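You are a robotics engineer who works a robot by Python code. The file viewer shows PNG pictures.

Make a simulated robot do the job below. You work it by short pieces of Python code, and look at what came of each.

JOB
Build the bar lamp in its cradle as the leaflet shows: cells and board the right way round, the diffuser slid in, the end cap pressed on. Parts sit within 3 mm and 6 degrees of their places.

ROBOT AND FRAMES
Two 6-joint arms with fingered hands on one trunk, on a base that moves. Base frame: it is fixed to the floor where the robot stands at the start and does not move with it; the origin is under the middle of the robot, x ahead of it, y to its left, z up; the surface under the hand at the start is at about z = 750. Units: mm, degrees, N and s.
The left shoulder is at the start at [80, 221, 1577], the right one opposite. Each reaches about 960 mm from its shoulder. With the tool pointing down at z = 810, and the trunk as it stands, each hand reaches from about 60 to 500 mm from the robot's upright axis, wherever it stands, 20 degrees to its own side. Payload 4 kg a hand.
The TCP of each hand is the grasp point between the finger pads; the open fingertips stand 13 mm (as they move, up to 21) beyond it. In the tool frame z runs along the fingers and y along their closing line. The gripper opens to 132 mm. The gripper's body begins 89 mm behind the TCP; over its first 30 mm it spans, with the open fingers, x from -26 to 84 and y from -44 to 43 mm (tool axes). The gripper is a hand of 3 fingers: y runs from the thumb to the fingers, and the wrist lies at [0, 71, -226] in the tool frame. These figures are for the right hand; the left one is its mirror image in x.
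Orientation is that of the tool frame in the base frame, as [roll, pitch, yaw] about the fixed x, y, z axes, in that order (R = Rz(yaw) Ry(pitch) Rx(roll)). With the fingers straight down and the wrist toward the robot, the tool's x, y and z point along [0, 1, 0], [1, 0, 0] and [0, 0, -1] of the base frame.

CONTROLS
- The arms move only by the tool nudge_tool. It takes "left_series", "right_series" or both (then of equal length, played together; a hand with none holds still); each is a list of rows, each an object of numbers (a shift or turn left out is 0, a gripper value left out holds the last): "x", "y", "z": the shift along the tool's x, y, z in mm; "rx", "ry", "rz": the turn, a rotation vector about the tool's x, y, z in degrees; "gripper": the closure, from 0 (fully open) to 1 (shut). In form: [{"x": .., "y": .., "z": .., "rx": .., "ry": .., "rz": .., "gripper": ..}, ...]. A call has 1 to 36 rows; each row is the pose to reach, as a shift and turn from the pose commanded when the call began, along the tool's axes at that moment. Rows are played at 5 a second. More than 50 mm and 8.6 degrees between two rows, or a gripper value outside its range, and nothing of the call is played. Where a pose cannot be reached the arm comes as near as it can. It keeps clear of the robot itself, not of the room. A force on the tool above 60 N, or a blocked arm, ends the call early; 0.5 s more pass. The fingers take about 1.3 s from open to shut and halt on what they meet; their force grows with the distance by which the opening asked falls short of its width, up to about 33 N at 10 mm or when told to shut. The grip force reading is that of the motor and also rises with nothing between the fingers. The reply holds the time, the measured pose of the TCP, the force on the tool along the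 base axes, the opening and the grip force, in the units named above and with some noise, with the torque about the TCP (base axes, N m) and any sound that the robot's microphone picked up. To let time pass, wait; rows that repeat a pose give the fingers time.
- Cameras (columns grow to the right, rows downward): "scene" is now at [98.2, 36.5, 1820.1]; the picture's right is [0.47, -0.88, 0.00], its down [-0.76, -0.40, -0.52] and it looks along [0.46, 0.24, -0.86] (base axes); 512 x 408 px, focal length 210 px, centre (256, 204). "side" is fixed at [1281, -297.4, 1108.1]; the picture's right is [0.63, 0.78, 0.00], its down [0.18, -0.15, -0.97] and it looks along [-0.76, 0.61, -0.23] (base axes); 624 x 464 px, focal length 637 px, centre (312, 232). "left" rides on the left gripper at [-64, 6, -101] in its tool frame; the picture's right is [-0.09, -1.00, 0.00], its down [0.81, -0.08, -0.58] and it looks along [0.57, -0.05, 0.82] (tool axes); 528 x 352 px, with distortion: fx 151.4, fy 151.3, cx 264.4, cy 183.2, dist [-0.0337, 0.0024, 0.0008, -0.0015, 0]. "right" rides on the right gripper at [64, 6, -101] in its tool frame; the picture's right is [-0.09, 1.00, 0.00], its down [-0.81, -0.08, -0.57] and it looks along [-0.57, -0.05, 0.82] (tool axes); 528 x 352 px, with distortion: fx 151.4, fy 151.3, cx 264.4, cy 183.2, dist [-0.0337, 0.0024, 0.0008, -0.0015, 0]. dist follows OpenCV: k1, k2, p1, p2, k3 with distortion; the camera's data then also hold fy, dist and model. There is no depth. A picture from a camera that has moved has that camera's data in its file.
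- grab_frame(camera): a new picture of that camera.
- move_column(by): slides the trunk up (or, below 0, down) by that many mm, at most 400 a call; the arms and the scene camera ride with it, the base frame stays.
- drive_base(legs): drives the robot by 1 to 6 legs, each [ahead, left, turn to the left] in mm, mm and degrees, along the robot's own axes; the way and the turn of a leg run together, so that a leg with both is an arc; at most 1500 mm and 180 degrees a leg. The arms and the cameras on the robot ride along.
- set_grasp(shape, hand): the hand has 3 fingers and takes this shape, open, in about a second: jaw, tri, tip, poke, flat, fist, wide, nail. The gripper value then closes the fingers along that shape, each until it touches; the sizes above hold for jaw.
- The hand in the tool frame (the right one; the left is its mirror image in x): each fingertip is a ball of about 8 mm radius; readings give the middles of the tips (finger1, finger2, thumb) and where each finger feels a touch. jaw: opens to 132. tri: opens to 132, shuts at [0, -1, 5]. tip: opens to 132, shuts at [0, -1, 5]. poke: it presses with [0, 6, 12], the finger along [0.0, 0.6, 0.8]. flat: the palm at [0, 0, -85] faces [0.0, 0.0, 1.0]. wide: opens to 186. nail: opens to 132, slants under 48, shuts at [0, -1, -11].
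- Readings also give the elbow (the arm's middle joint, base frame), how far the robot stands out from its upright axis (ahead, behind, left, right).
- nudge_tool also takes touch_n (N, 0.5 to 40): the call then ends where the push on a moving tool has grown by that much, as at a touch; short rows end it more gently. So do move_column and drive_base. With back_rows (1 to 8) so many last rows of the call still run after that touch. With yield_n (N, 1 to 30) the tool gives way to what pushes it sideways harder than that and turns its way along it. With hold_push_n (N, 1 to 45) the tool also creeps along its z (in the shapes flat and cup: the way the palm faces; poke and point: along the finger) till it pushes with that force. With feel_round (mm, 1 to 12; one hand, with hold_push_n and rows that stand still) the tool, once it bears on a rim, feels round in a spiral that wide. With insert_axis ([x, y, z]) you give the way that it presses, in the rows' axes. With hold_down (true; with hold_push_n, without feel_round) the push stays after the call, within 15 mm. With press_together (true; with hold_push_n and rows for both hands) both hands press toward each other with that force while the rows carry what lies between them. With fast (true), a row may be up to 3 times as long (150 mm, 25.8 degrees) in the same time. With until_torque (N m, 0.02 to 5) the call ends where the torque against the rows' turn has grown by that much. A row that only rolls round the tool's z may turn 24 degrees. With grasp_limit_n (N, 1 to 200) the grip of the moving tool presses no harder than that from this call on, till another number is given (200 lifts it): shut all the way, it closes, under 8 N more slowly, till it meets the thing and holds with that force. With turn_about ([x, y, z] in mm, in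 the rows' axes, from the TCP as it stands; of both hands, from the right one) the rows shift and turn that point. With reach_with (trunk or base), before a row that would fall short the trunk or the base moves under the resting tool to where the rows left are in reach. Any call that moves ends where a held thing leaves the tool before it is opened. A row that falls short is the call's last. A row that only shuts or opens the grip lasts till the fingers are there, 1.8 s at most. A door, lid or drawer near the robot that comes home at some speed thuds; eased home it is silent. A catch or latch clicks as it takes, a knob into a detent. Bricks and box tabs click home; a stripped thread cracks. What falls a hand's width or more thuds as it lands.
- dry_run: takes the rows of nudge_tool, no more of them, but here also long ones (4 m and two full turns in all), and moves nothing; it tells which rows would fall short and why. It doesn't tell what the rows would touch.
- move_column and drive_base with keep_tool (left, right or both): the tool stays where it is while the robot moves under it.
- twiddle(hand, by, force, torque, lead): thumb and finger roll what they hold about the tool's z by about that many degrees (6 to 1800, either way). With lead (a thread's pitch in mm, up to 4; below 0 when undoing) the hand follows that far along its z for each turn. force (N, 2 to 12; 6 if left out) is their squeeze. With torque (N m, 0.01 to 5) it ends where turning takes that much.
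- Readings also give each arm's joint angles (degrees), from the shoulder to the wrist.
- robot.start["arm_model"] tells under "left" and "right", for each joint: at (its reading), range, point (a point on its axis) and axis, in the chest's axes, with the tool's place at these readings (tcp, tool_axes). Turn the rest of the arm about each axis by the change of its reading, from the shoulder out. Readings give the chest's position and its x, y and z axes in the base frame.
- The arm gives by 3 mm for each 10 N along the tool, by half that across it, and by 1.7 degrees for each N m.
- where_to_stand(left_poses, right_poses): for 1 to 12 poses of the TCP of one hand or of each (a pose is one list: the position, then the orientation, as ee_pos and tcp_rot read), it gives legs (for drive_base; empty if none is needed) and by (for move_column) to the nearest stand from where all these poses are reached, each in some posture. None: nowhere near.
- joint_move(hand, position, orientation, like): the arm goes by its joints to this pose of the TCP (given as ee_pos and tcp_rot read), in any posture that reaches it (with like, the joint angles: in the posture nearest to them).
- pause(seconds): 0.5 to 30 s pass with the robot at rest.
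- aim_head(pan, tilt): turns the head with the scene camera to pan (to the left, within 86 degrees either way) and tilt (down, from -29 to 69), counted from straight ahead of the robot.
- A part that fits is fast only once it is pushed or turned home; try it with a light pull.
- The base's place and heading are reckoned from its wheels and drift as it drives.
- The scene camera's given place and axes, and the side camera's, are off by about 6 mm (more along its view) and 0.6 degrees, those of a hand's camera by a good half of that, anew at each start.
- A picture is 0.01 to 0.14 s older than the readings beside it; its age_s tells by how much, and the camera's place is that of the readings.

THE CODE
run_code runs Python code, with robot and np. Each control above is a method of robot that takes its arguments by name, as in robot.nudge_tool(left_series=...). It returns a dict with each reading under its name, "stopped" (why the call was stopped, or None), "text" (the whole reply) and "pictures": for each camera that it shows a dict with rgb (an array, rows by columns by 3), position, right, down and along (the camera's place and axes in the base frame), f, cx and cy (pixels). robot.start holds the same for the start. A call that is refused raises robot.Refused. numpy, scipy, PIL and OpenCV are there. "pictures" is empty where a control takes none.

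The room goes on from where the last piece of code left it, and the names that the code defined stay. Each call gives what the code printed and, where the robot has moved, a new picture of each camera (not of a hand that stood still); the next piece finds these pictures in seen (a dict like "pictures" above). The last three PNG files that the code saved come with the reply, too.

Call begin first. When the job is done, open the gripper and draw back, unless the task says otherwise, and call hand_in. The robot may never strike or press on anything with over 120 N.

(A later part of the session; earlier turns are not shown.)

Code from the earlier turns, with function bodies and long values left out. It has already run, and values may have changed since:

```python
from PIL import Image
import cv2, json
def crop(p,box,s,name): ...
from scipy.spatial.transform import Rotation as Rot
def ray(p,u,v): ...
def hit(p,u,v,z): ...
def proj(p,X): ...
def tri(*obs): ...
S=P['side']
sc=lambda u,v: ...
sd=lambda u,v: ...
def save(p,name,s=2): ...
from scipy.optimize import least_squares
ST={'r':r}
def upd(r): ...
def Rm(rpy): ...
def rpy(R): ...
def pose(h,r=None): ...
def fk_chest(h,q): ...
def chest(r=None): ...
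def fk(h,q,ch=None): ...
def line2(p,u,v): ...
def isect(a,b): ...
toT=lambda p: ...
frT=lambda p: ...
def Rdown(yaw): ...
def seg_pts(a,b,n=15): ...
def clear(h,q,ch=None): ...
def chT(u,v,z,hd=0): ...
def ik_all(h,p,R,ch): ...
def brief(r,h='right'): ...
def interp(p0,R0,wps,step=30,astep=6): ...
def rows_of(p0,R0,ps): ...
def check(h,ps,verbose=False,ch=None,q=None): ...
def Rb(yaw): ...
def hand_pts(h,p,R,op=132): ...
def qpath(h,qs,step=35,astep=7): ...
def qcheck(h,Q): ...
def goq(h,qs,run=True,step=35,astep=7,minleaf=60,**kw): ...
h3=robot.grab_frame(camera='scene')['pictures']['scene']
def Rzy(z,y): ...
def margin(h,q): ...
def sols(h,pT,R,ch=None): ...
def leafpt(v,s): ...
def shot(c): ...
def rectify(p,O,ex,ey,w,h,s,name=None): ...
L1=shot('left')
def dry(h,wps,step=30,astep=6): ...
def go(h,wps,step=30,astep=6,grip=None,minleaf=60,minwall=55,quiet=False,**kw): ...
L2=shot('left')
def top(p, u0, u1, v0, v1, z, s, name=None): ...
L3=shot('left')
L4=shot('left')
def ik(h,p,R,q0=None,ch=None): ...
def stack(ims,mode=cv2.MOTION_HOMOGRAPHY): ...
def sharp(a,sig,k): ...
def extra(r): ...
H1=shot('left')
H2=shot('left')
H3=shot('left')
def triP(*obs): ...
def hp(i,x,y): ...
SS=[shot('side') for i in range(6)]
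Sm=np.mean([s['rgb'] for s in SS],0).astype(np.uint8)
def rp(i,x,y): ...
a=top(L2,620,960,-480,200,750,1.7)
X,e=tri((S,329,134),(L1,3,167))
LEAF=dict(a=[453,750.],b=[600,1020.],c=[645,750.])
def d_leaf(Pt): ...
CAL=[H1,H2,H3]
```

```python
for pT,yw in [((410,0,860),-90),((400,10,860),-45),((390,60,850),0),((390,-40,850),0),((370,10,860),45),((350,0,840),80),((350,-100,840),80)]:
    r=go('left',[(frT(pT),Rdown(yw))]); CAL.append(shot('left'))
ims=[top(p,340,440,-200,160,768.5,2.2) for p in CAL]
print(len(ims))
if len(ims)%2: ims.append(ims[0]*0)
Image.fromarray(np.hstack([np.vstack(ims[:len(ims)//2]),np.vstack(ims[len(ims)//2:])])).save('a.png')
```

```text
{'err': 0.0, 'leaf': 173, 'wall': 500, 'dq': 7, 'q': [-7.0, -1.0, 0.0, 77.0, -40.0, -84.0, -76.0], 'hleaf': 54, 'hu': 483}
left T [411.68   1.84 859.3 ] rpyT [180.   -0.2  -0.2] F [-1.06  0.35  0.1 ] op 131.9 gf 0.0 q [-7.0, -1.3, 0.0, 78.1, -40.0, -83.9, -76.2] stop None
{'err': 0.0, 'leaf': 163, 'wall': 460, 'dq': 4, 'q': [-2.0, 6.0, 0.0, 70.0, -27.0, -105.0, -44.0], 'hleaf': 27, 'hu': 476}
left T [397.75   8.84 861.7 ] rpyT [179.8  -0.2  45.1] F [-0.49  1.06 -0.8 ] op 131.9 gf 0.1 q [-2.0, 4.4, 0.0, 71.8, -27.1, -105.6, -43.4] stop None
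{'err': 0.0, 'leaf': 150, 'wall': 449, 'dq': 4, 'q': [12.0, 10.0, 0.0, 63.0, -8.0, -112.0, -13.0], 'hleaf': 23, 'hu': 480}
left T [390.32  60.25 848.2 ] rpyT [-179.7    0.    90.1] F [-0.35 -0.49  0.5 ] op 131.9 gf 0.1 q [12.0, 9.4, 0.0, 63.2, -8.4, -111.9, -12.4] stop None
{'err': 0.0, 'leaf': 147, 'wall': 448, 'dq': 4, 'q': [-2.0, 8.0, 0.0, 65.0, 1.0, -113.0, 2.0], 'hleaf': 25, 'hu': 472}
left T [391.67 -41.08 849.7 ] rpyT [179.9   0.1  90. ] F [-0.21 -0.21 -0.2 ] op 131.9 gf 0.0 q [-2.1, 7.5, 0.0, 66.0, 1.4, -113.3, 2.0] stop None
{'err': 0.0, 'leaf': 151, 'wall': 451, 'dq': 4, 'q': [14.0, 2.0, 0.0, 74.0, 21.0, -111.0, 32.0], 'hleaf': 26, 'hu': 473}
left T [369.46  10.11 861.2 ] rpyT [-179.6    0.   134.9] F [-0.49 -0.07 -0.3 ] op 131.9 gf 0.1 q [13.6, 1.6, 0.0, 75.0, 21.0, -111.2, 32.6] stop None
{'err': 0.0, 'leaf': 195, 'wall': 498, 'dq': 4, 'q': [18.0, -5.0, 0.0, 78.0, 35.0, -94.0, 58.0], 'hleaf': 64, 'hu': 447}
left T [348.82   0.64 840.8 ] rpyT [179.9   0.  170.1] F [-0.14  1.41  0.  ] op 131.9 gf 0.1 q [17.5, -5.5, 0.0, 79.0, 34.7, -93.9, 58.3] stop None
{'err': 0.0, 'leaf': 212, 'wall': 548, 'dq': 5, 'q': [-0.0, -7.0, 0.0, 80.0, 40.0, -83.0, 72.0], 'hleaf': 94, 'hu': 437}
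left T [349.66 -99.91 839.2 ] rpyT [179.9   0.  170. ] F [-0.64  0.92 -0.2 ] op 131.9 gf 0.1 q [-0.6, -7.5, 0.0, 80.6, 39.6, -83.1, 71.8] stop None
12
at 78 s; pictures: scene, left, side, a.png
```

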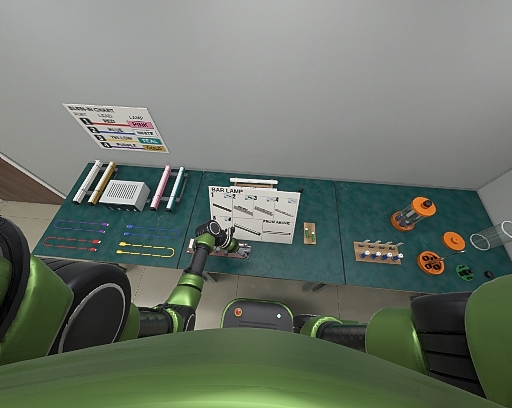

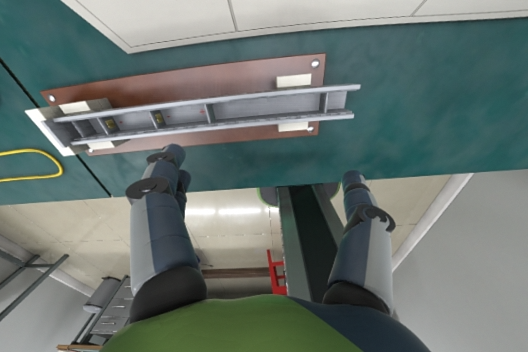

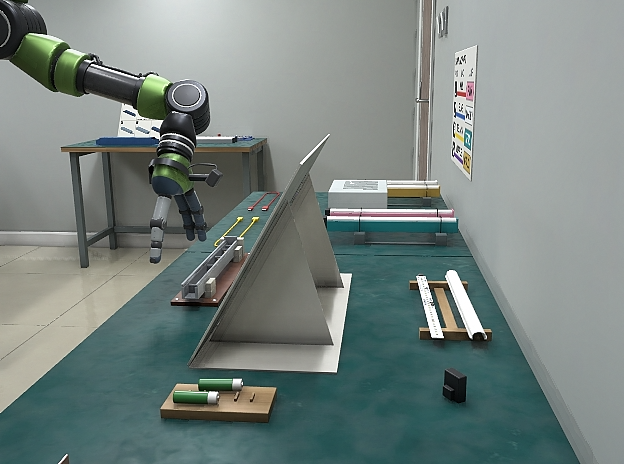

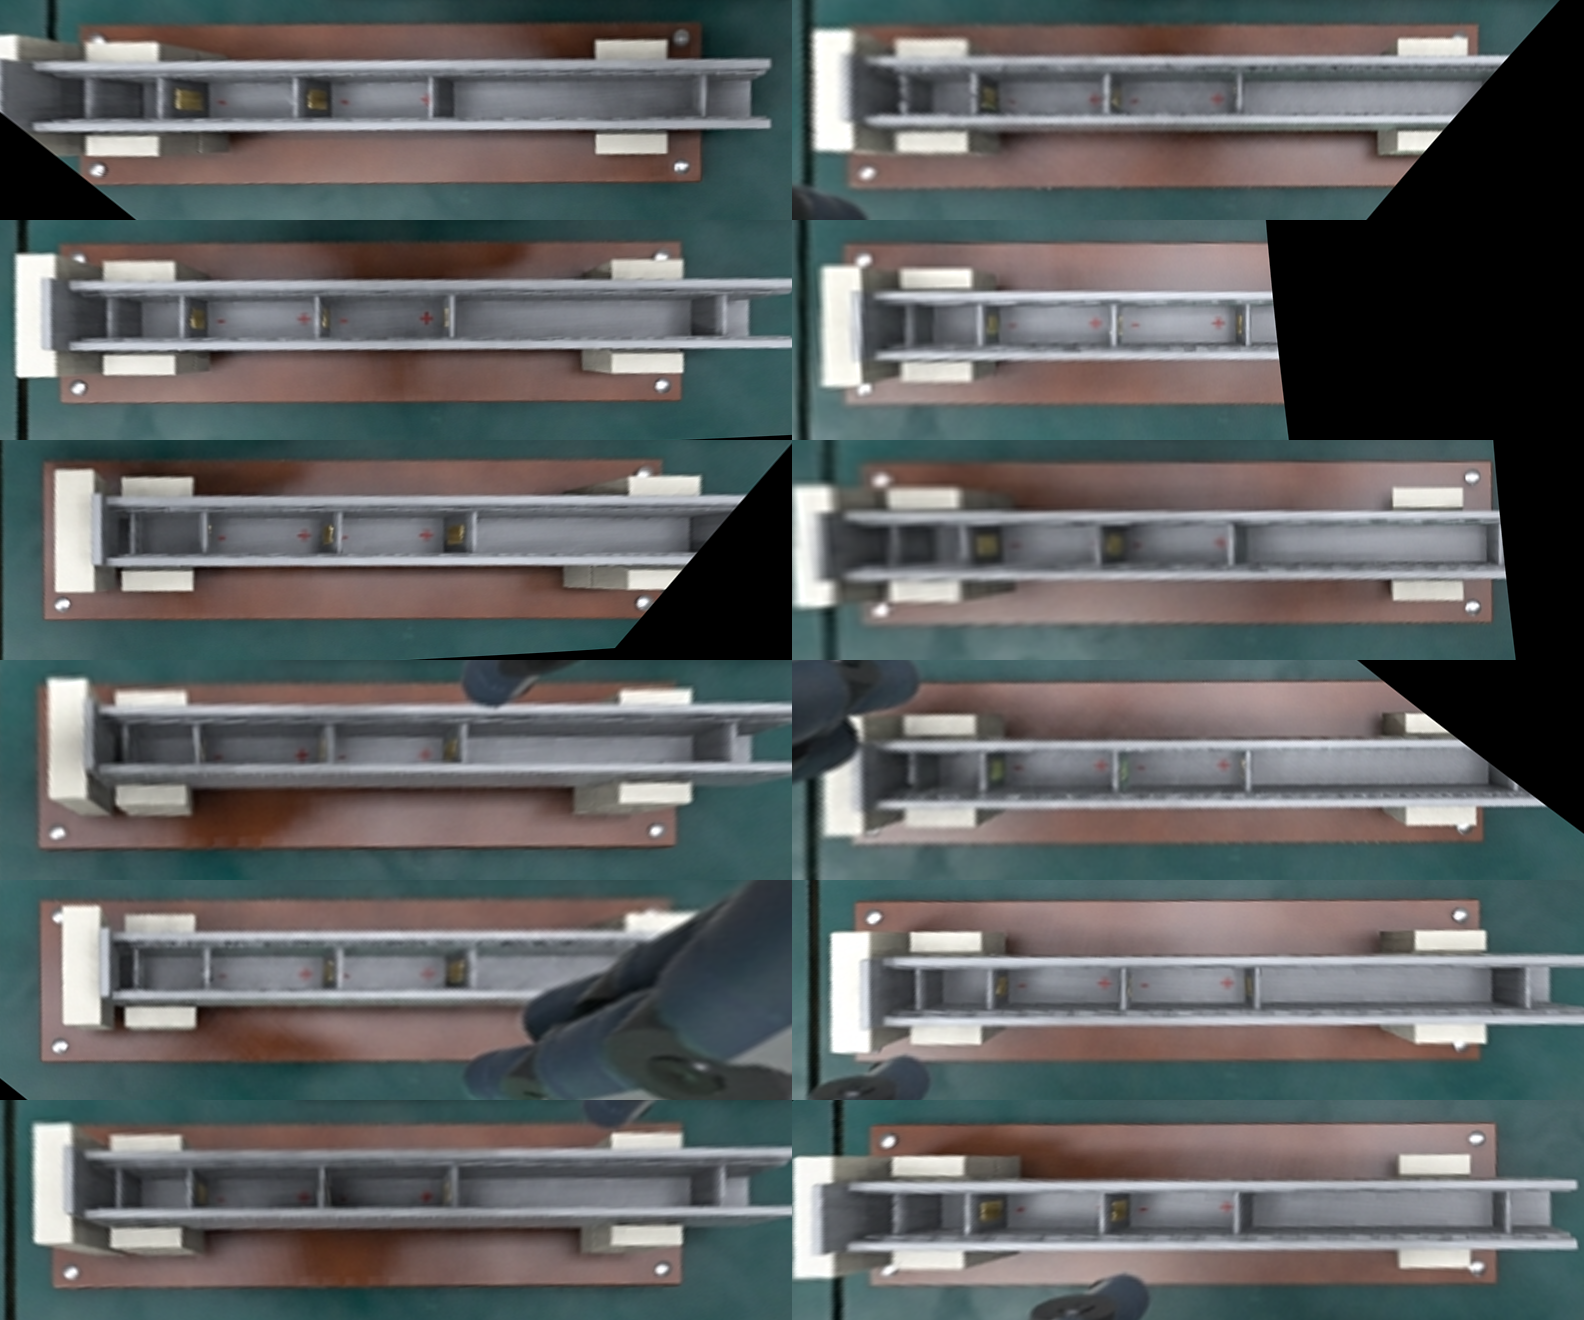

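```python
FE=dict(p1=(395.5,21.9,768.5),p2=(395.4,-33.5,768.5),m1=(394.5,59.3,768.5),m2=(394.5,3.8,768.5),NL=(362.5,136.7,754.5),NR=(363.5,-151.7,754.5),FL=(426.5,136.7,754.5),FR=(426.5,-151.7,754.5))
VIS={0:'m1 m2 NL NR FR',1:'p1 p2 m1 m2 NL NR',2:'p1 p2 m1 NL',3:'p1 p2 m1 NL NR',4:'p1 p2 m1 NL',5:'p1 p2 m1 NL NR',6:'p1 p2 m1 NL',7:'p1 p2 m1 m2 FL',8:'m1 NL NR FL FR',9:'p1 p2 m1 m2',10:'p1 p2 m1 m2 FL FR',11:'p1 p2 m1 m2 FL FR'}
def detect(p,name,X0,rad=8):
    X=np.array(X0,float); s=6
    for it,rd in enumerate((rad,5.5,5)):
        im=top(p,X[0]-12,X[0]+12,X[1]-12,X[1]+12,X[2],s).astype(float)
        gy,gx=np.mgrid[:im.shape[0],:im.shape[1]]; U=X[0]+12-(gy+.5)/s; V=X[1]+12-(gx+.5)/s
        win=np.hypot(U-X[0],V-X[1])<rd
        if name[0] in 'pm': w=im[...,0]-np.maximum(im[...,1],im[...,2]); w=np.clip(w-np.median(w[win])-6,0,None)
        else:
            w=im[...,2]/(im[...,0]+5); w=((w>0.88)&(im.mean(2)>70)&(im[...,0]>0.8*im[...,1])).astype(float)
        w=w*win
        if w.sum()==0: return None,im
        X=np.array([(w*U).sum()/w.sum(),(w*V).sum()/w.sum(),X[2]])
    return X,im
OBS=[];tiles=[]
for i,p in enumerate(CAL):
    row=[]
    for n in FE:
        if n in VIS[i].split():
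            X,im=detect(p,n,FE[n])
            if X is not None: OBS.append((i,n,proj(p,frT(X))[0]))
            im=im.astype(np.uint8).copy(); cv2.circle(im,(72,72),2,(0,255,0),-1); row.append(im[24:120,24:120])
        else: row.append(np.zeros((96,96,3),np.uint8))
    tiles.append(np.hstack(row))
Image.fromarray(np.vstack(tiles)).save('a.png')
def corr(p,d):
    A=np.array([p['right'],p['down'],p['along']]).T
    u,_,vt=np.linalg.svd(A); A=u@vt
    q=dict(p); q['position']=np.array(p['position'])+A@d[:3]
    B=A@Rot.from_rotvec(np.radians(d[3:6])).as_matrix(); q['right'],q['down'],q['along']=B.T; return q
names=list(FE)
def res(x):
    d=x[:6];X=x[6:30].reshape(8,3);nz=x[30:].reshape(-1,6)
    ps=[corr(p,d+nz[i]) for i,p in enumerate(CAL)]
    r=[(proj(ps[i],frT(X[names.index(n)]))[0]-uv)/0.25 for i,n,uv in OBS]
    return np.r_[np.ravel(r),d[:3]/4,d[3:]/0.5,(nz/[.3,.3,.3,.08,.08,.08]).ravel()]
x0=np.r_[np.zeros(6),np.ravel(list(FE.values())),np.zeros(6*len(CAL))]
s=least_squares(res,x0,loss='soft_l1'); DL=s.x[:6]; print(DL); print(dict(zip(names,s.x[6:30].reshape(8,3).round(2).tolist())))
print('rms px',np.sqrt(np.mean((s.fun[:2*len(OBS)]*.25)**2))); print(s.x[30:].reshape(-1,6))
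print(np.sqrt(np.diag(np.linalg.inv(s.jac.T@s.jac)))[:12])
```

```text
[-2.34 -0.64 -1.44  0.08 -0.08  0.62]
{'p1': [394.84, 20.13, 768.69], 'p2': [394.44, -35.92, 768.09], 'm1': [394.02, 58.03, 769.44], 'm2': [393.69, 2.21, 768.59], 'NL': [362.87, 135.97, 756.3], 'NR': [361.19, -153.86, 753.65], 'FL': [426.55, 137.89, 751.39], 'FR': [424.77, -153.93, 755.56]}
rms px 1.852445383679125
[[-0.09  0.02 -0.01 -0.01 -0.07  0.02]
 [ 0.01  0.38  0.13 -0.08 -0.04  0.  ]
 [ 0.36  0.24 -0.23 -0.    0.06 -0.01]
 [-0.43 -0.28  0.56  0.01 -0.01 -0.01]
 [-0.07  0.14  0.03 -0.04 -0.   -0.04]
 [ 0.02  0.03 -0.26  0.02 -0.04  0.03]
 [ 0.21 -0.09 -0.22  0.02  0.07  0.03]
 [ 0.07 -0.22 -0.09  0.06  0.01  0.02]
 [ 0.35  0.15  0.1  -0.04  0.11  0.02]
 [-0.24  0.01 -0.11  0.   -0.05 -0.03]
 [-0.37 -0.01  0.11 -0.02 -0.05 -0.02]
 [ 0.08 -0.59  0.15  0.07  0.07 -0.01]]
[0.48 2.48 3.49 0.17 0.13 0.15 0.19 0.23 4.31 0.2  0.22 4.31]
at 78 s; pictures: a.png
```

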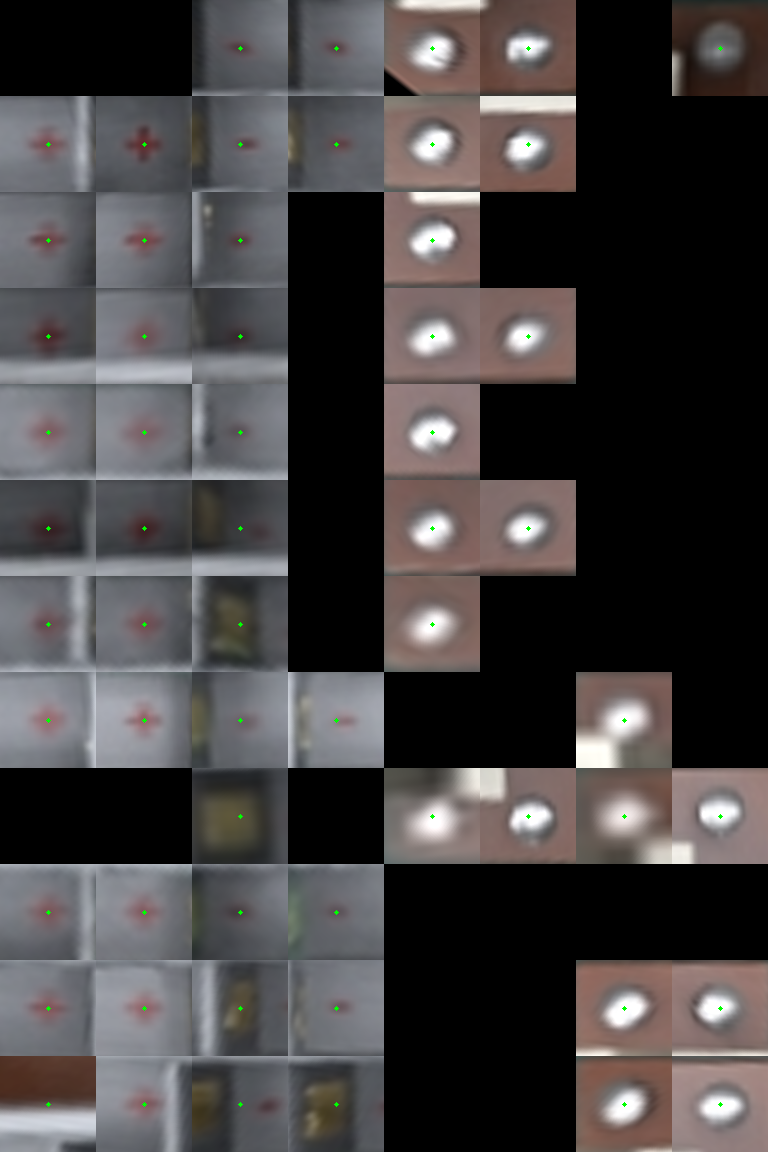

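```python
bad={(5,'m1'),(6,'m1'),(8,'m1'),(10,'m1'),(11,'m1'),(7,'m2'),(11,'m2'),(11,'p1'),(1,'m1'),(7,'m1'),(8,'FL'),(8,'NL')}
OBS=[o for o in OBS if (o[0],o[1]) not in bad]
s=least_squares(res,x0,loss='soft_l1'); DL=s.x[:6]; print(DL); FX=dict(zip(names,s.x[6:30].reshape(8,3).round(2))); print(FX)
print('rms px',np.sqrt(np.mean((s.fun[:2*len(OBS)]*.25)**2)))
print(np.sqrt(np.diag(np.linalg.inv(s.jac.T@s.jac)))[:12])
# camera axes in the tool frame
p,R=pose('left'); c=CAL[-1]; Acam=R.T@np.array([c['right'],c['down'],c['along']]).T; print('offset in tool',Acam@DL[:3],'cam in tool',R.T@(c['position']-p))
CC=[corr(p,DL+s.x[30:].reshape(-1,6)[i]) for i,p in enumerate(CAL)]
def grid(im,u0,u1,v0,v1,s,du=10,dv=10):
    im=im.copy()
    for u in np.arange(np.ceil(u0/du)*du,u1,du):
        y=int((u1-u)*s); cv2.line(im,(0,y),(8,y),(255,255,0),1); cv2.putText(im,str(int(u)),(9,y+4),0,.35,(255,255,0),1)
    for v in np.arange(np.ceil(v0/dv)*dv,v1,dv):
        x=int((v1-v)*s); cv2.line(im,(x,0),(x,8),(255,255,0),1); cv2.putText(im,str(int(v)),(x-8,19),0,.35,(255,255,0),1)
    return im
def topg(p,u0,u1,v0,v1,z,s,du=10,dv=10): return grid(top(p,u0,u1,v0,v1,z,s),u0,u1,v0,v1,s,du,dv)
Image.fromarray(np.vstack([topg(CC[i],372,418,-190,115,790.5,4.5) for i in (0,1,7,10,11)])).save('a.png')
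```

```text
[-1.61 -0.74 -1.44  0.07 -0.3   0.52]
{'p1': array([394.76,  20.05, 768.33]), 'p2': array([394.41, -35.92, 768.34]), 'm1': array([394.03,  57.88, 768.33]), 'm2': array([393.58,   1.97, 768.28]), 'NL': array([362.84, 136.33, 754.88]), 'NR': array([ 361.12, -153.66,  754.39]), 'FL': array([426.74, 136.08, 754.27]), 'FR': array([ 424.82, -154.08,  754.77])}
rms px 0.12130389394132024
[0.58 2.5  3.5  0.2  0.15 0.16 0.19 0.21 4.32 0.19 0.2  4.31]
offset in tool [-1.29  1.74 -0.75] cam in tool [ -64.59    6.47 -100.09]
at 78 s; pictures: a.png
```

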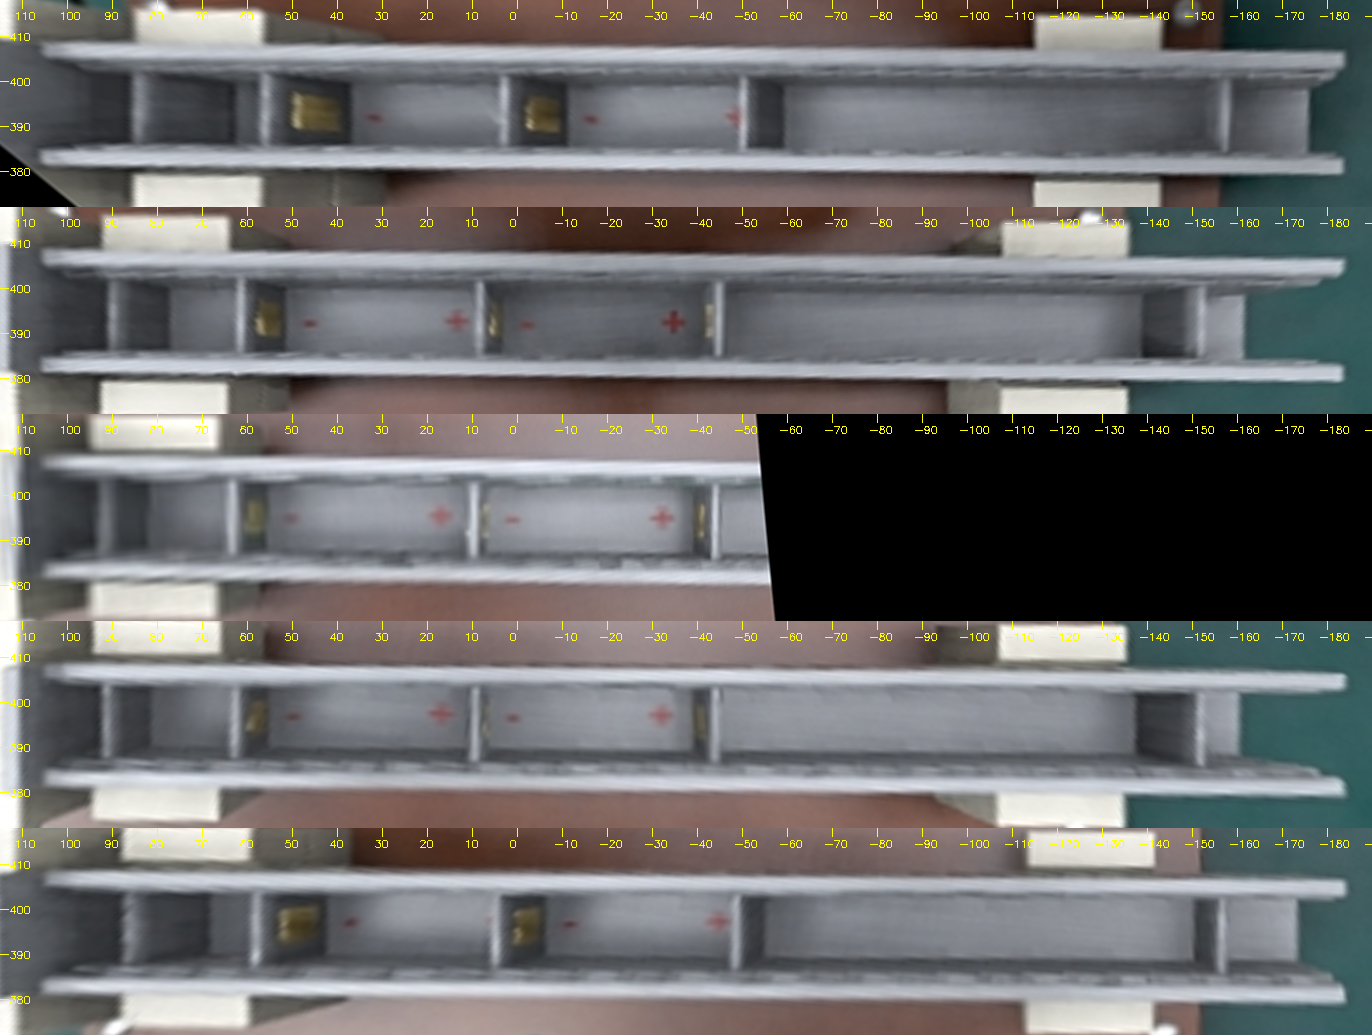

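```python
def shotc(c='left',n=4,d=None):
    ps=[shot(c) for i in range(n)]; q=dict(ps[-1])
    q['rgb']=np.mean([p['rgb'] for p in ps],0).round().astype(np.uint8)
    for k in ('position','right','down','along'): q[k]=np.mean([p[k] for p in ps],0)
    d={'left':DL}.get(c,np.zeros(6)) if d is None else d
    return corr(q,d)
for cz in (1420,1380,1340):
    ch=chT(-25,-251,cz)
    for pT,yw in [((505,-505,785),90),((505,-505,880),90),((420,-300,860),60),((395,39,800),0),((395,39,850),0),((395,-17,850),0)]:
        q,e=ik('left',frT(pT),Rdown(yw),[-20,10,0,60,20,-80,60],ch); print(cz,pT,yw,q.round(),round(e,1),clear('left',q,ch))
r=go('left',[(frT((380,-300,900)),Rdown(90))])
r=upd(robot.move_column(by=-200,keep_tool='left')); brief(r,'left'); extra(r); print(r['chest position'])
wps=[(frT((440,-500,900)),Rdown(90)),(frT((470,-505,850)),Rdown(90))]
r=go('left',wps)
T1=shotc()
Image.fromarray(topg(T1,440,600,-570,-440,778,6)).save('a.png')
```

```text
1420 (505, -505, 785) 90 [-42.  50.   0.  12.  46. -42. 102.] 9.0 (91, 412)
1420 (505, -505, 880) 90 [-42.  39.   0.  50.  33. -63. 124.] 0.0 (126, 405)
1420 (420, -300, 860) 60 [ -28.   11.    0.   90.   41. -100.   95.] 0.0 (153, 455)
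1420 (395, 39, 800) 0 [  10.    2.    0.   83.   -8. -115.  -13.] 73.5 (126, 475)
1420 (395, 39, 850) 0 [  11.   -4.    0.   95.   -8. -115.  -15.] 108.7 (163, 504)
1420 (395, -17, 850) 0 [   2.   -5.    0.   96.   -1. -115.   -3.] 112.0 (164, 508)
1380 (505, -505, 785) 90 [-42.  43.   0.  33.  37. -53. 115.] 0.0 (87, 405)
1380 (505, -505, 880) 90 [-42.  38.   0.  58.  31. -69. 128.] 0.0 (126, 405)
1380 (420, -300, 860) 60 [ -28.   12.    0.   95.   42. -104.   99.] 0.0 (153, 455)
1380 (395, 39, 800) 0 [  11.   -3.    0.   92.   -8. -115.  -14.] 102.0 (137, 498)
1380 (395, 39, 850) 0 [  12.   -7.    0.  103.   -9. -115.  -16.] 134.7 (173, 528)
1380 (395, -17, 850) 0 [   2.   -9.    0.  104.   -2. -115.   -3.] 137.9 (174, 532)
1340 (505, -505, 785) 90 [-42.  39.   0.  46.  33. -61. 122.] 0.0 (87, 405)
1340 (505, -505, 880) 90 [-42.  38.   0.  64.  30. -75. 131.] 0.0 (126, 405)
1340 (420, -300, 860) 60 [ -28.   13.    0.  100.   43. -109.  104.] 0.0 (153, 455)
1340 (395, 39, 800) 0 [  12.   -7.    0.  101.   -9. -115.  -16.] 128.4 (147, 522)
1340 (395, 39, 850) 0 [  12.  -11.    0.  111.   -9. -115.  -17.] 159.3 (184, 552)
1340 (395, -17, 850) 0 [   2.  -13.    0.  112.   -2. -115.   -3.] 162.5 (185, 557)
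{'err': 0.0, 'leaf': 213, 'wall': 530, 'dq': 5, 'q': [-32.0, 1.0, 0.0, 82.0, 37.0, -65.0, 111.0], 'hleaf': 95, 'hu': 464}
left T [ 381.27 -299.53  900.6 ] rpyT [-179.9    0.1  179.8] F [-0.71 -0.42  0.1 ] op 131.9 gf 0.1 q [-31.9, 0.9, 0.0, 82.6, 37.3, -65.0, 110.9] stop None
left T [ 381.41 -298.96  900.4 ] rpyT [-179.8    0.1  179.8] F [ 0.57 -0.14  0.3 ] op 131.9 gf 0.0 q [-31.8, 2.9, 0.0, 114.1, 33.4, -92.5, 130.4] stop None
[161.6, -191.6, 1378.1]
{'err': 0.0, 'leaf': 140, 'wall': 440, 'dq': 8, 'q': [-44.0, 33.0, 0.0, 62.0, 30.0, -68.0, 129.0], 'hleaf': 26, 'hu': 554}
left T [ 468.1  -506.85  847.8 ] rpyT [179.9  -0.2 179.9] F [0.07 0.07 1.4 ] op 131.9 gf 0.0 q [-44.8, 32.7, 0.0, 62.4, 29.7, -67.6, 129.9] stop None
at 86 s; pictures: scene, right, left, side, a.png
```

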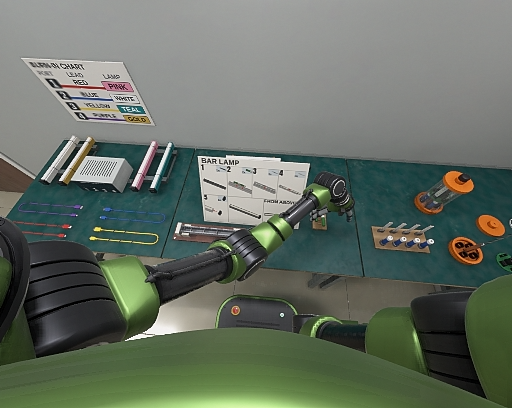

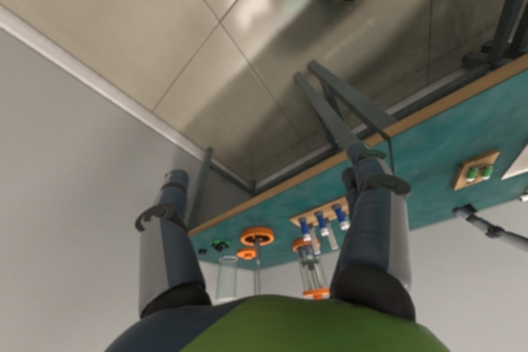

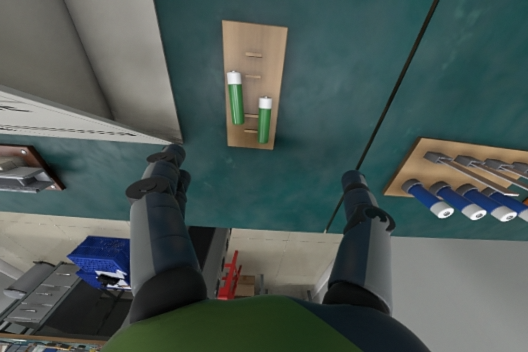

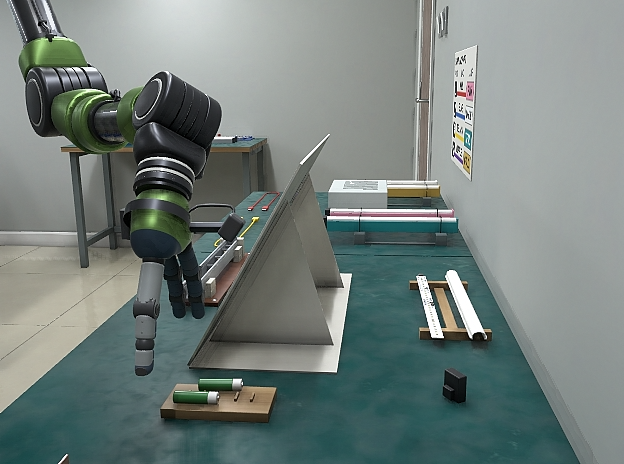

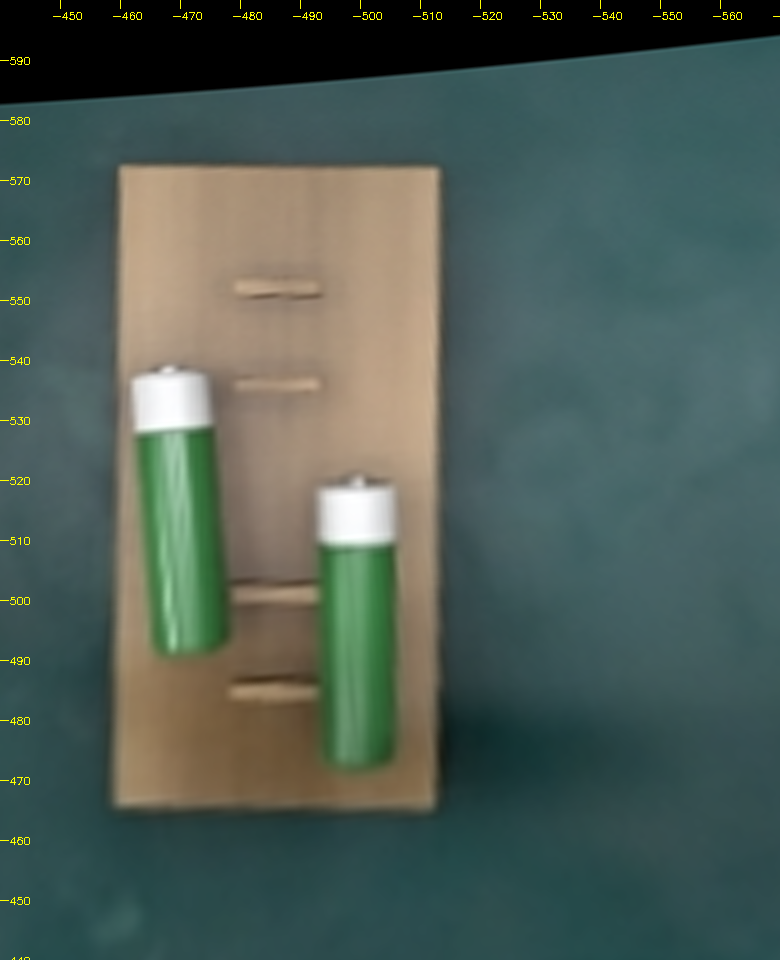

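```python
r=go('left',[(frT((440,-540,850)),Rdown(90))],quiet=True); T2=shotc()
r=go('left',[(frT((420,-490,850)),Rdown(90))],quiet=True); T3=shotc()
Image.fromarray(np.hstack([topg(p,455,590,-525,-450,769,6) for p in (T1,T2,T3)])).save('a.png')
r=go('left',[(frT((440,-560,850)),Rdown(45))])
def grip(h,g,n=1,**kw):
    r=upd(robot.nudge_tool(**{h+'_series':[{'gripper':g}]*n},**kw)); return r
tl=[]
for shp in ('nail','tip','tri','jaw'):
    r=upd(robot.set_grasp(shape=shp,hand='left')); row=[]
    for g in (0.7,0.88):
        r=grip('left',g); print(shp,g,r['left_opening'],r['left_fingertips'],r['left_grip_force'])
        sp=r['pictures']['side'] if 'side' in r['pictures'] else shot('side'); c=proj(S,pose('left')[0])[0].astype(int)
        row.append(cv2.resize(sp['rgb'][c[1]-110:c[1]+30,c[0]-70:c[0]+70],None,fx=2.2,fy=2.2,interpolation=cv2.INTER_CUBIC))
        row.append(cv2.resize(shot('left')['rgb'][120:260,194:334],None,fx=2.2,fy=2.2,interpolation=cv2.INTER_CUBIC))
    tl.append(np.hstack(row))
Image.fromarray(np.vstack(tl)).save('b.png')
```

```text
{'err': 0.0, 'leaf': 161, 'wall': 420, 'dq': 12, 'q': [-48.0, 52.0, 0.0, 28.0, 41.0, -80.0, 85.0], 'hleaf': 45, 'hu': 519}
left T [ 439.18 -563.21  848.8 ] rpyT [180.   -0.2 134.9] F [ 0.64 -0.21  0.7 ] op 131.9 gf 0.1 q [-48.4, 52.2, 0.0, 27.1, 40.7, -79.8, 85.5] stop None
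nail 0.7 40.2 [[-12.1, 27.8, -10.8], [12.2, 27.8, -10.4], [0.3, -28.3, -12.1]] 0.1
nail 0.88 15.0 [[-12.1, 13.8, -11.5], [12.1, 13.3, -12.9], [-0.2, -14.7, -14.5]] 0.0
tip 0.7 39.7 [[-12.4, 27.2, 5.6], [12.8, 27.1, 5.6], [0.4, -27.9, 4.2]] 0.0
tip 0.88 13.5 [[-11.6, 12.2, 3.9], [11.9, 12.1, 4.2], [0.0, -12.0, 2.8]] 0.0
tri 0.7 38.9 [[-11.7, 27.0, 4.8], [11.8, 27.4, 5.3], [-0.6, -29.0, 4.5]] 0.0
tri 0.88 15.7 [[-11.9, 12.9, 3.6], [11.5, 13.1, 4.5], [0.6, -12.5, 2.4]] 0.0
jaw 0.7 38.2 [[-12.3, 27.0, 5.0], [11.6, 26.6, 5.0], [-0.6, -28.1, 3.8]] 0.1
jaw 0.88 13.4 [[-11.8, 10.7, 3.8], [12.1, 11.4, 3.5], [-0.4, -11.2, 2.3]] 0.1
at 108 s; pictures: scene, left, side, a.png, b.png
```

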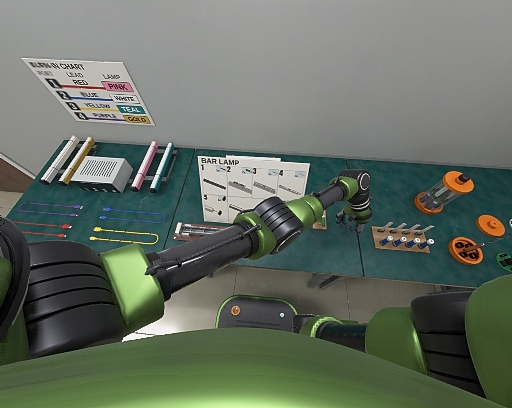

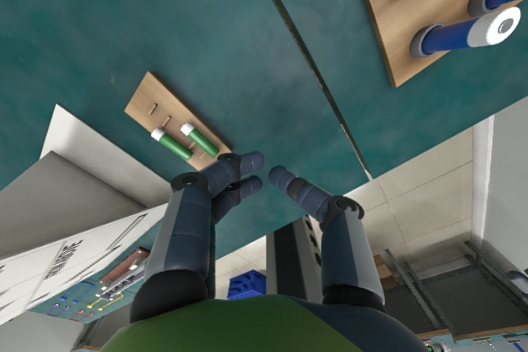

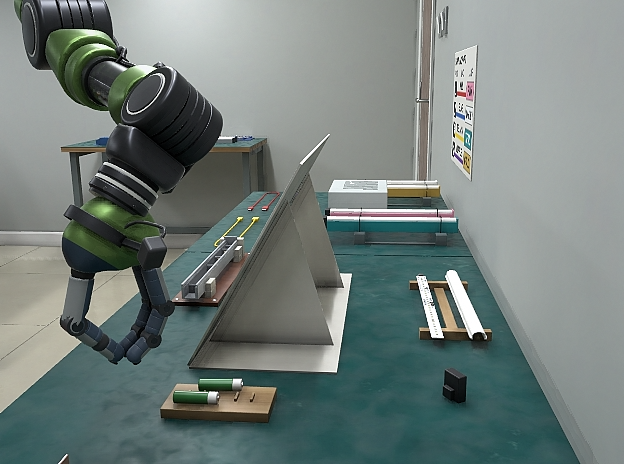

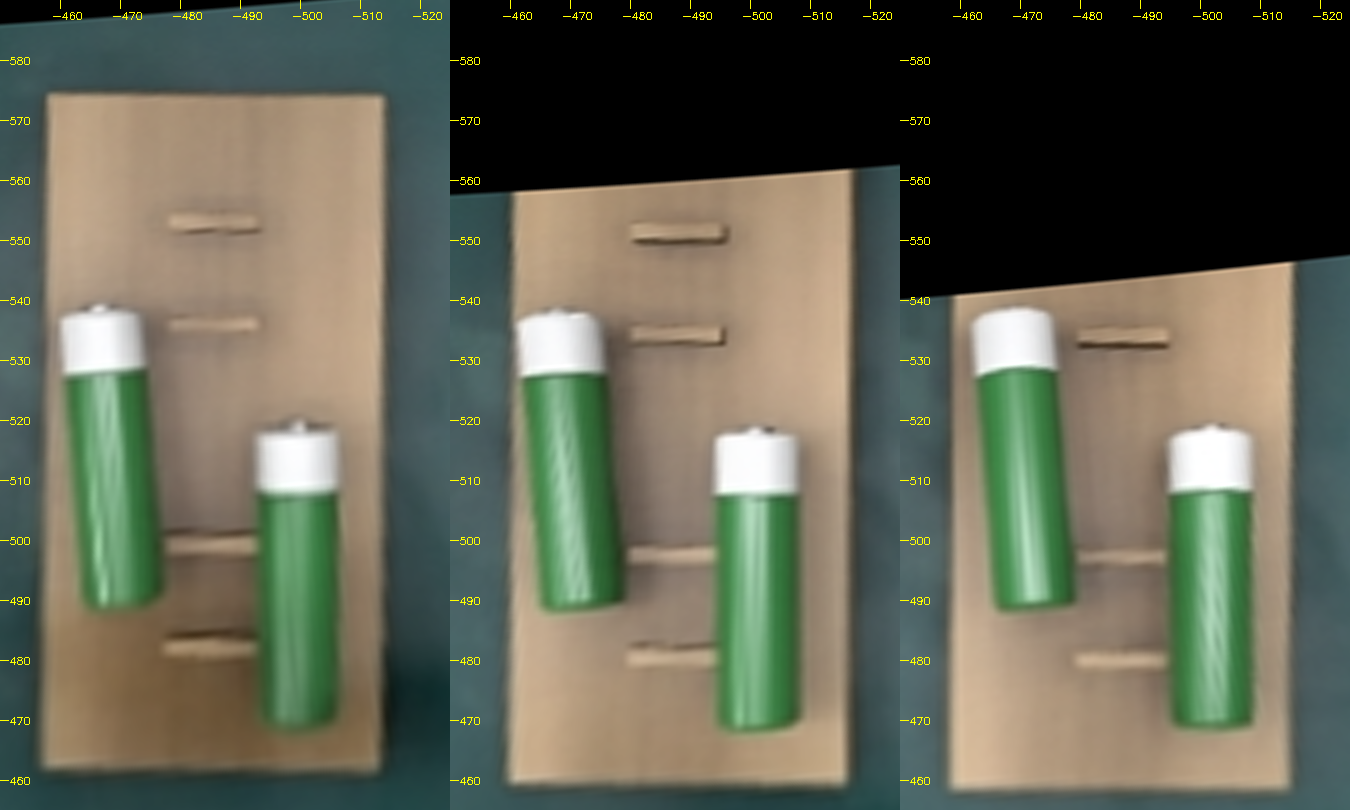

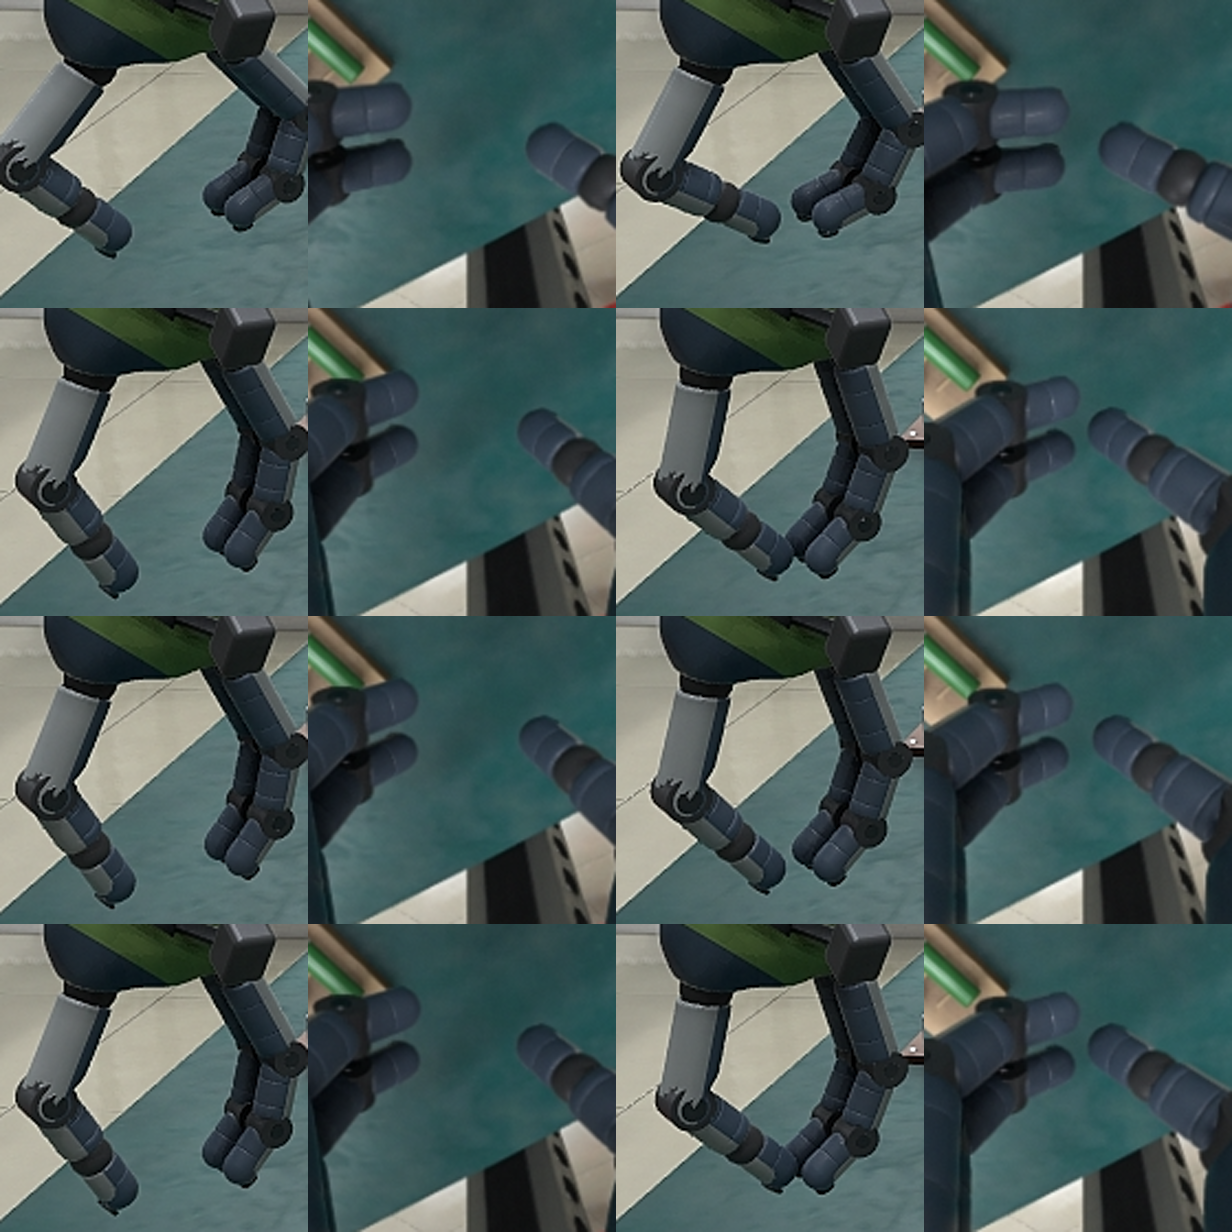

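```python
for i in range(6):
    r=upd(robot.pause(seconds=0.5)); print(r['time_s'],toT(r['left_ee_pos']),r['left_tcp_rot'],r['left_opening'],r['left_fingertips'],r['left_ft_force'])
for i in range(5):
    g=robot.grab_frame(camera='left'); p=g['pictures']['left']; print(g['taken'],toT(p['position']),p['along'],p['age_s'])
for g in (0.8,0.83,0.86,0.8):
    r=grip('left',g); print(g,r['left_opening'],r['left_fingertips']); r=upd(robot.pause(seconds=1)); print('   ',r['left_opening'],r['left_fingertips'])
r=go('left',[(frT((440,-500,850)),Rdown(90))],quiet=True)
for i in range(5):
    print(r['time_s'],toT(r['left_ee_pos']),r['left_tcp_rot']); r=upd(robot.pause(seconds=0.5))
```

```text
108.8 [ 439.25 -563.14  848.8 ] [180.0, -0.2, -180.0] 14.6 [[-11.5, 15.1, 4.8], [12.0, 14.9, 5.0], [-0.2, -17.0, 4.1]] [0.6, -0.2, 0.2]
109.3 [ 439.25 -563.14  848.8 ] [180.0, -0.2, -180.0] 14.6 [[-11.7, 15.3, 4.8], [11.7, 16.6, 4.9], [-0.2, -17.0, 4.1]] [-0.4, -0.1, -0.1]
109.8 [ 439.25 -563.14  848.8 ] [180.0, -0.2, -180.0] 14.6 [[-11.7, 15.3, 4.8], [11.7, 16.6, 4.9], [-0.2, -17.0, 4.1]] [0.3, -0.6, -0.8]
110.3 [ 439.25 -563.14  848.8 ] [180.0, -0.2, -180.0] 14.6 [[-11.7, 15.3, 4.8], [11.7, 16.6, 4.9], [-0.2, -17.0, 4.1]] [-0.2, 0.5, -0.5]
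110.9 [ 439.25 -563.14  848.8 ] [180.0, -0.2, -180.0] 14.6 [[-11.7, 15.3, 4.8], [11.7, 16.6, 4.9], [-0.2, -17.0, 4.1]] [-0.3, 0.3, -0.1]
111.4 [ 439.25 -563.14  848.8 ] [180.0, -0.2, -180.0] 14.6 [[-11.7, 15.3, 4.8], [11.7, 16.6, 4.9], [-0.2, -17.0, 4.1]] [0.0, 0.4, 0.3]
 [ 490.17 -602.88  948.9 ] [-0.58 -0.05 -0.82] 0.04
 [ 490.17 -602.88  948.9 ] [-0.58 -0.05 -0.82] 0.04
 [ 490.17 -602.88  948.9 ] [-0.58 -0.05 -0.82] 0.04
 [ 490.17 -602.88  948.9 ] [-0.58 -0.05 -0.82] 0.04
 [ 490.17 -602.88  948.9 ] [-0.58 -0.05 -0.82] 0.04
0.8 25.5 [[-12.0, 21.1, 4.4], [12.2, 20.2, 5.3], [0.0, -21.8, 4.0]]
    25.6 [[-12.0, 21.1, 4.4], [12.2, 20.2, 5.3], [0.0, -21.8, 4.0]]
0.83 22.5 [[-11.8, 17.7, 4.9], [11.9, 19.1, 5.1], [-0.3, -17.9, 3.4]]
    21.8 [[-11.9, 20.1, 6.3], [11.8, 20.0, 6.4], [1.2, -19.8, 3.7]]
0.86 16.5 [[-12.4, 11.4, 2.9], [11.5, 11.3, 2.5], [-0.1, -10.0, 1.0]]
    19.2 [[-11.8, 16.5, 4.8], [11.5, 16.6, 4.7], [-0.3, -17.8, 3.6]]
0.8 27.1 [[-12.6, 21.1, 4.7], [12.2, 21.1, 4.8], [-0.2, -22.3, 3.8]]
    27.3 [[-12.6, 21.1, 4.7], [12.2, 21.1, 4.8], [-0.2, -22.3, 3.8]]
120.3 [ 439.89 -498.44  851.2 ] [-179.5, 0.2, -135.3]
120.8 [ 439.61 -498.58  851.  ] [-179.7, 0.1, -135.3]
121.3 [ 439.61 -498.58  850.9 ] [-179.7, 0.1, -135.3]
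121.8 [ 439.68 -498.65  851.  ] [-179.7, 0.1, -135.3]
122.3 [ 439.68 -498.65  850.9 ] [-179.7, 0.1, -135.3]
at 123 s; pictures: scene, left, side
```

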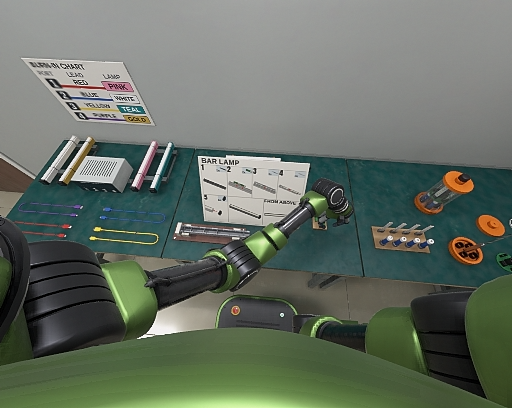

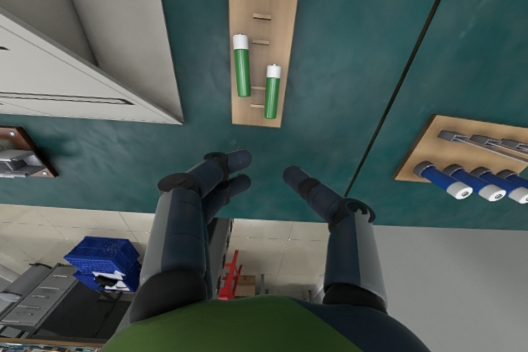

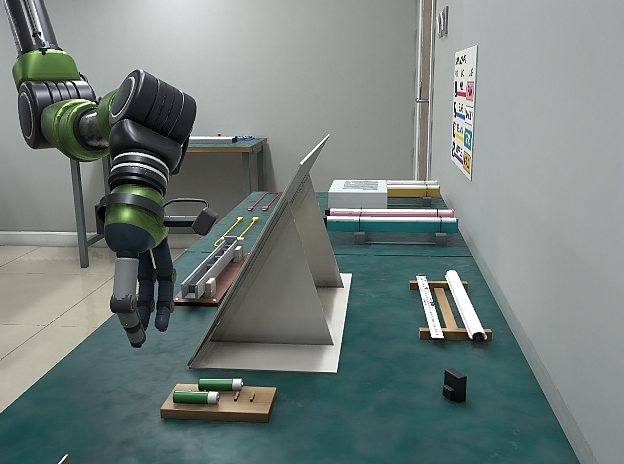

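```python
def shotc(c='left',n=3,d=None):
    upd(robot.pause(seconds=0.6))
    ps=[shot(c) for i in range(n)]; q=dict(ps[-1])
    q['rgb']=np.mean([p['rgb'] for p in ps],0).round().astype(np.uint8)
    d=DCAM.get(c,np.zeros(6)) if d is None else d
    q=corr(q,d); q['r']=ST['r']; return q
DCAM={'left':DL}
T4=shotc()
c0,A0=chest()
for cz in (1300,1260,1220,1180,1140):
    ch=(np.r_[c0[:2],cz],A0)
    for pT,yw in [((494,-501,776),0),((494,-501,830),0),((494,-501,776),-180)]:
        q,e=ik('left',frT(pT),Rdown(yw),[-40,40,0,40,30,-90,60] if yw==0 else [-40,40,0,40,-30,-60,-120],ch); print(cz,pT,yw,q.round(),round(e,1),clear('left',q,ch))
print(np.array_equal(shot('left')['rgb'],shot('left')['rgb']))
Image.fromarray(np.hstack([topg(p,440,570,-525,-385,769,5) for p in (T4,T3)])).save('a.png')
```

```text
1300 (494, -501, 776) 0 [ -43.   61.    0.   12.   27. -100.   41.] 26.8 (94, 369)
1300 (494, -501, 830) 0 [ -43.   65.    0.   12.   27. -105.   43.] 11.1 (111, 355)
1300 (494, -501, 776) -180 [ -52.   37.    0.   57.  -33.  -69. -123.] 0.0 (131, 442)
1260 (494, -501, 776) 0 [ -43.   64.    0.   12.   27. -104.   43.] 14.9 (94, 359)
1260 (494, -501, 830) 0 [ -43.   68.    0.   12.   28. -109.   45.] 1.4 (110, 347)
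1260 (494, -501, 776) -180 [ -52.   37.    0.   63.  -31.  -75. -126.] 0.0 (131, 442)
1220 (494, -501, 776) 0 [ -43.   67.    0.   12.   27. -108.   44.] 4.6 (93, 349)
1220 (494, -501, 830) 0 [ -43.   68.    0.   17.   29. -115.   48.] 6.2 (109, 340)
1220 (494, -501, 776) -180 [ -52.   37.    0.   68.  -31.  -80. -130.] 0.0 (131, 442)
1180 (494, -501, 776) 0 [ -43.   66.    0.   20.   29. -115.   48.] 2.7 (91, 343)
1180 (494, -501, 830) 0 [ -43.   79.    0.    2.   28. -111.   46.] 11.0 (110, 335)
1180 (494, -501, 776) -180 [ -52.   39.    0.   73.  -30.  -85. -133.] 0.0 (131, 442)
1140 (494, -501, 776) 0 [ -43.   78.    0.    2.   28. -110.   45.] 8.9 (93, 337)
1140 (494, -501, 830) 0 [ -43.   82.    0.    2.   29. -115.   48.] 15.7 (110, 331)
1140 (494, -501, 776) -180 [ -52.   41.    0.   76.  -30.  -89. -135.] 0.0 (131, 442)
False
at 123 s; pictures: scene, side, a.png
```

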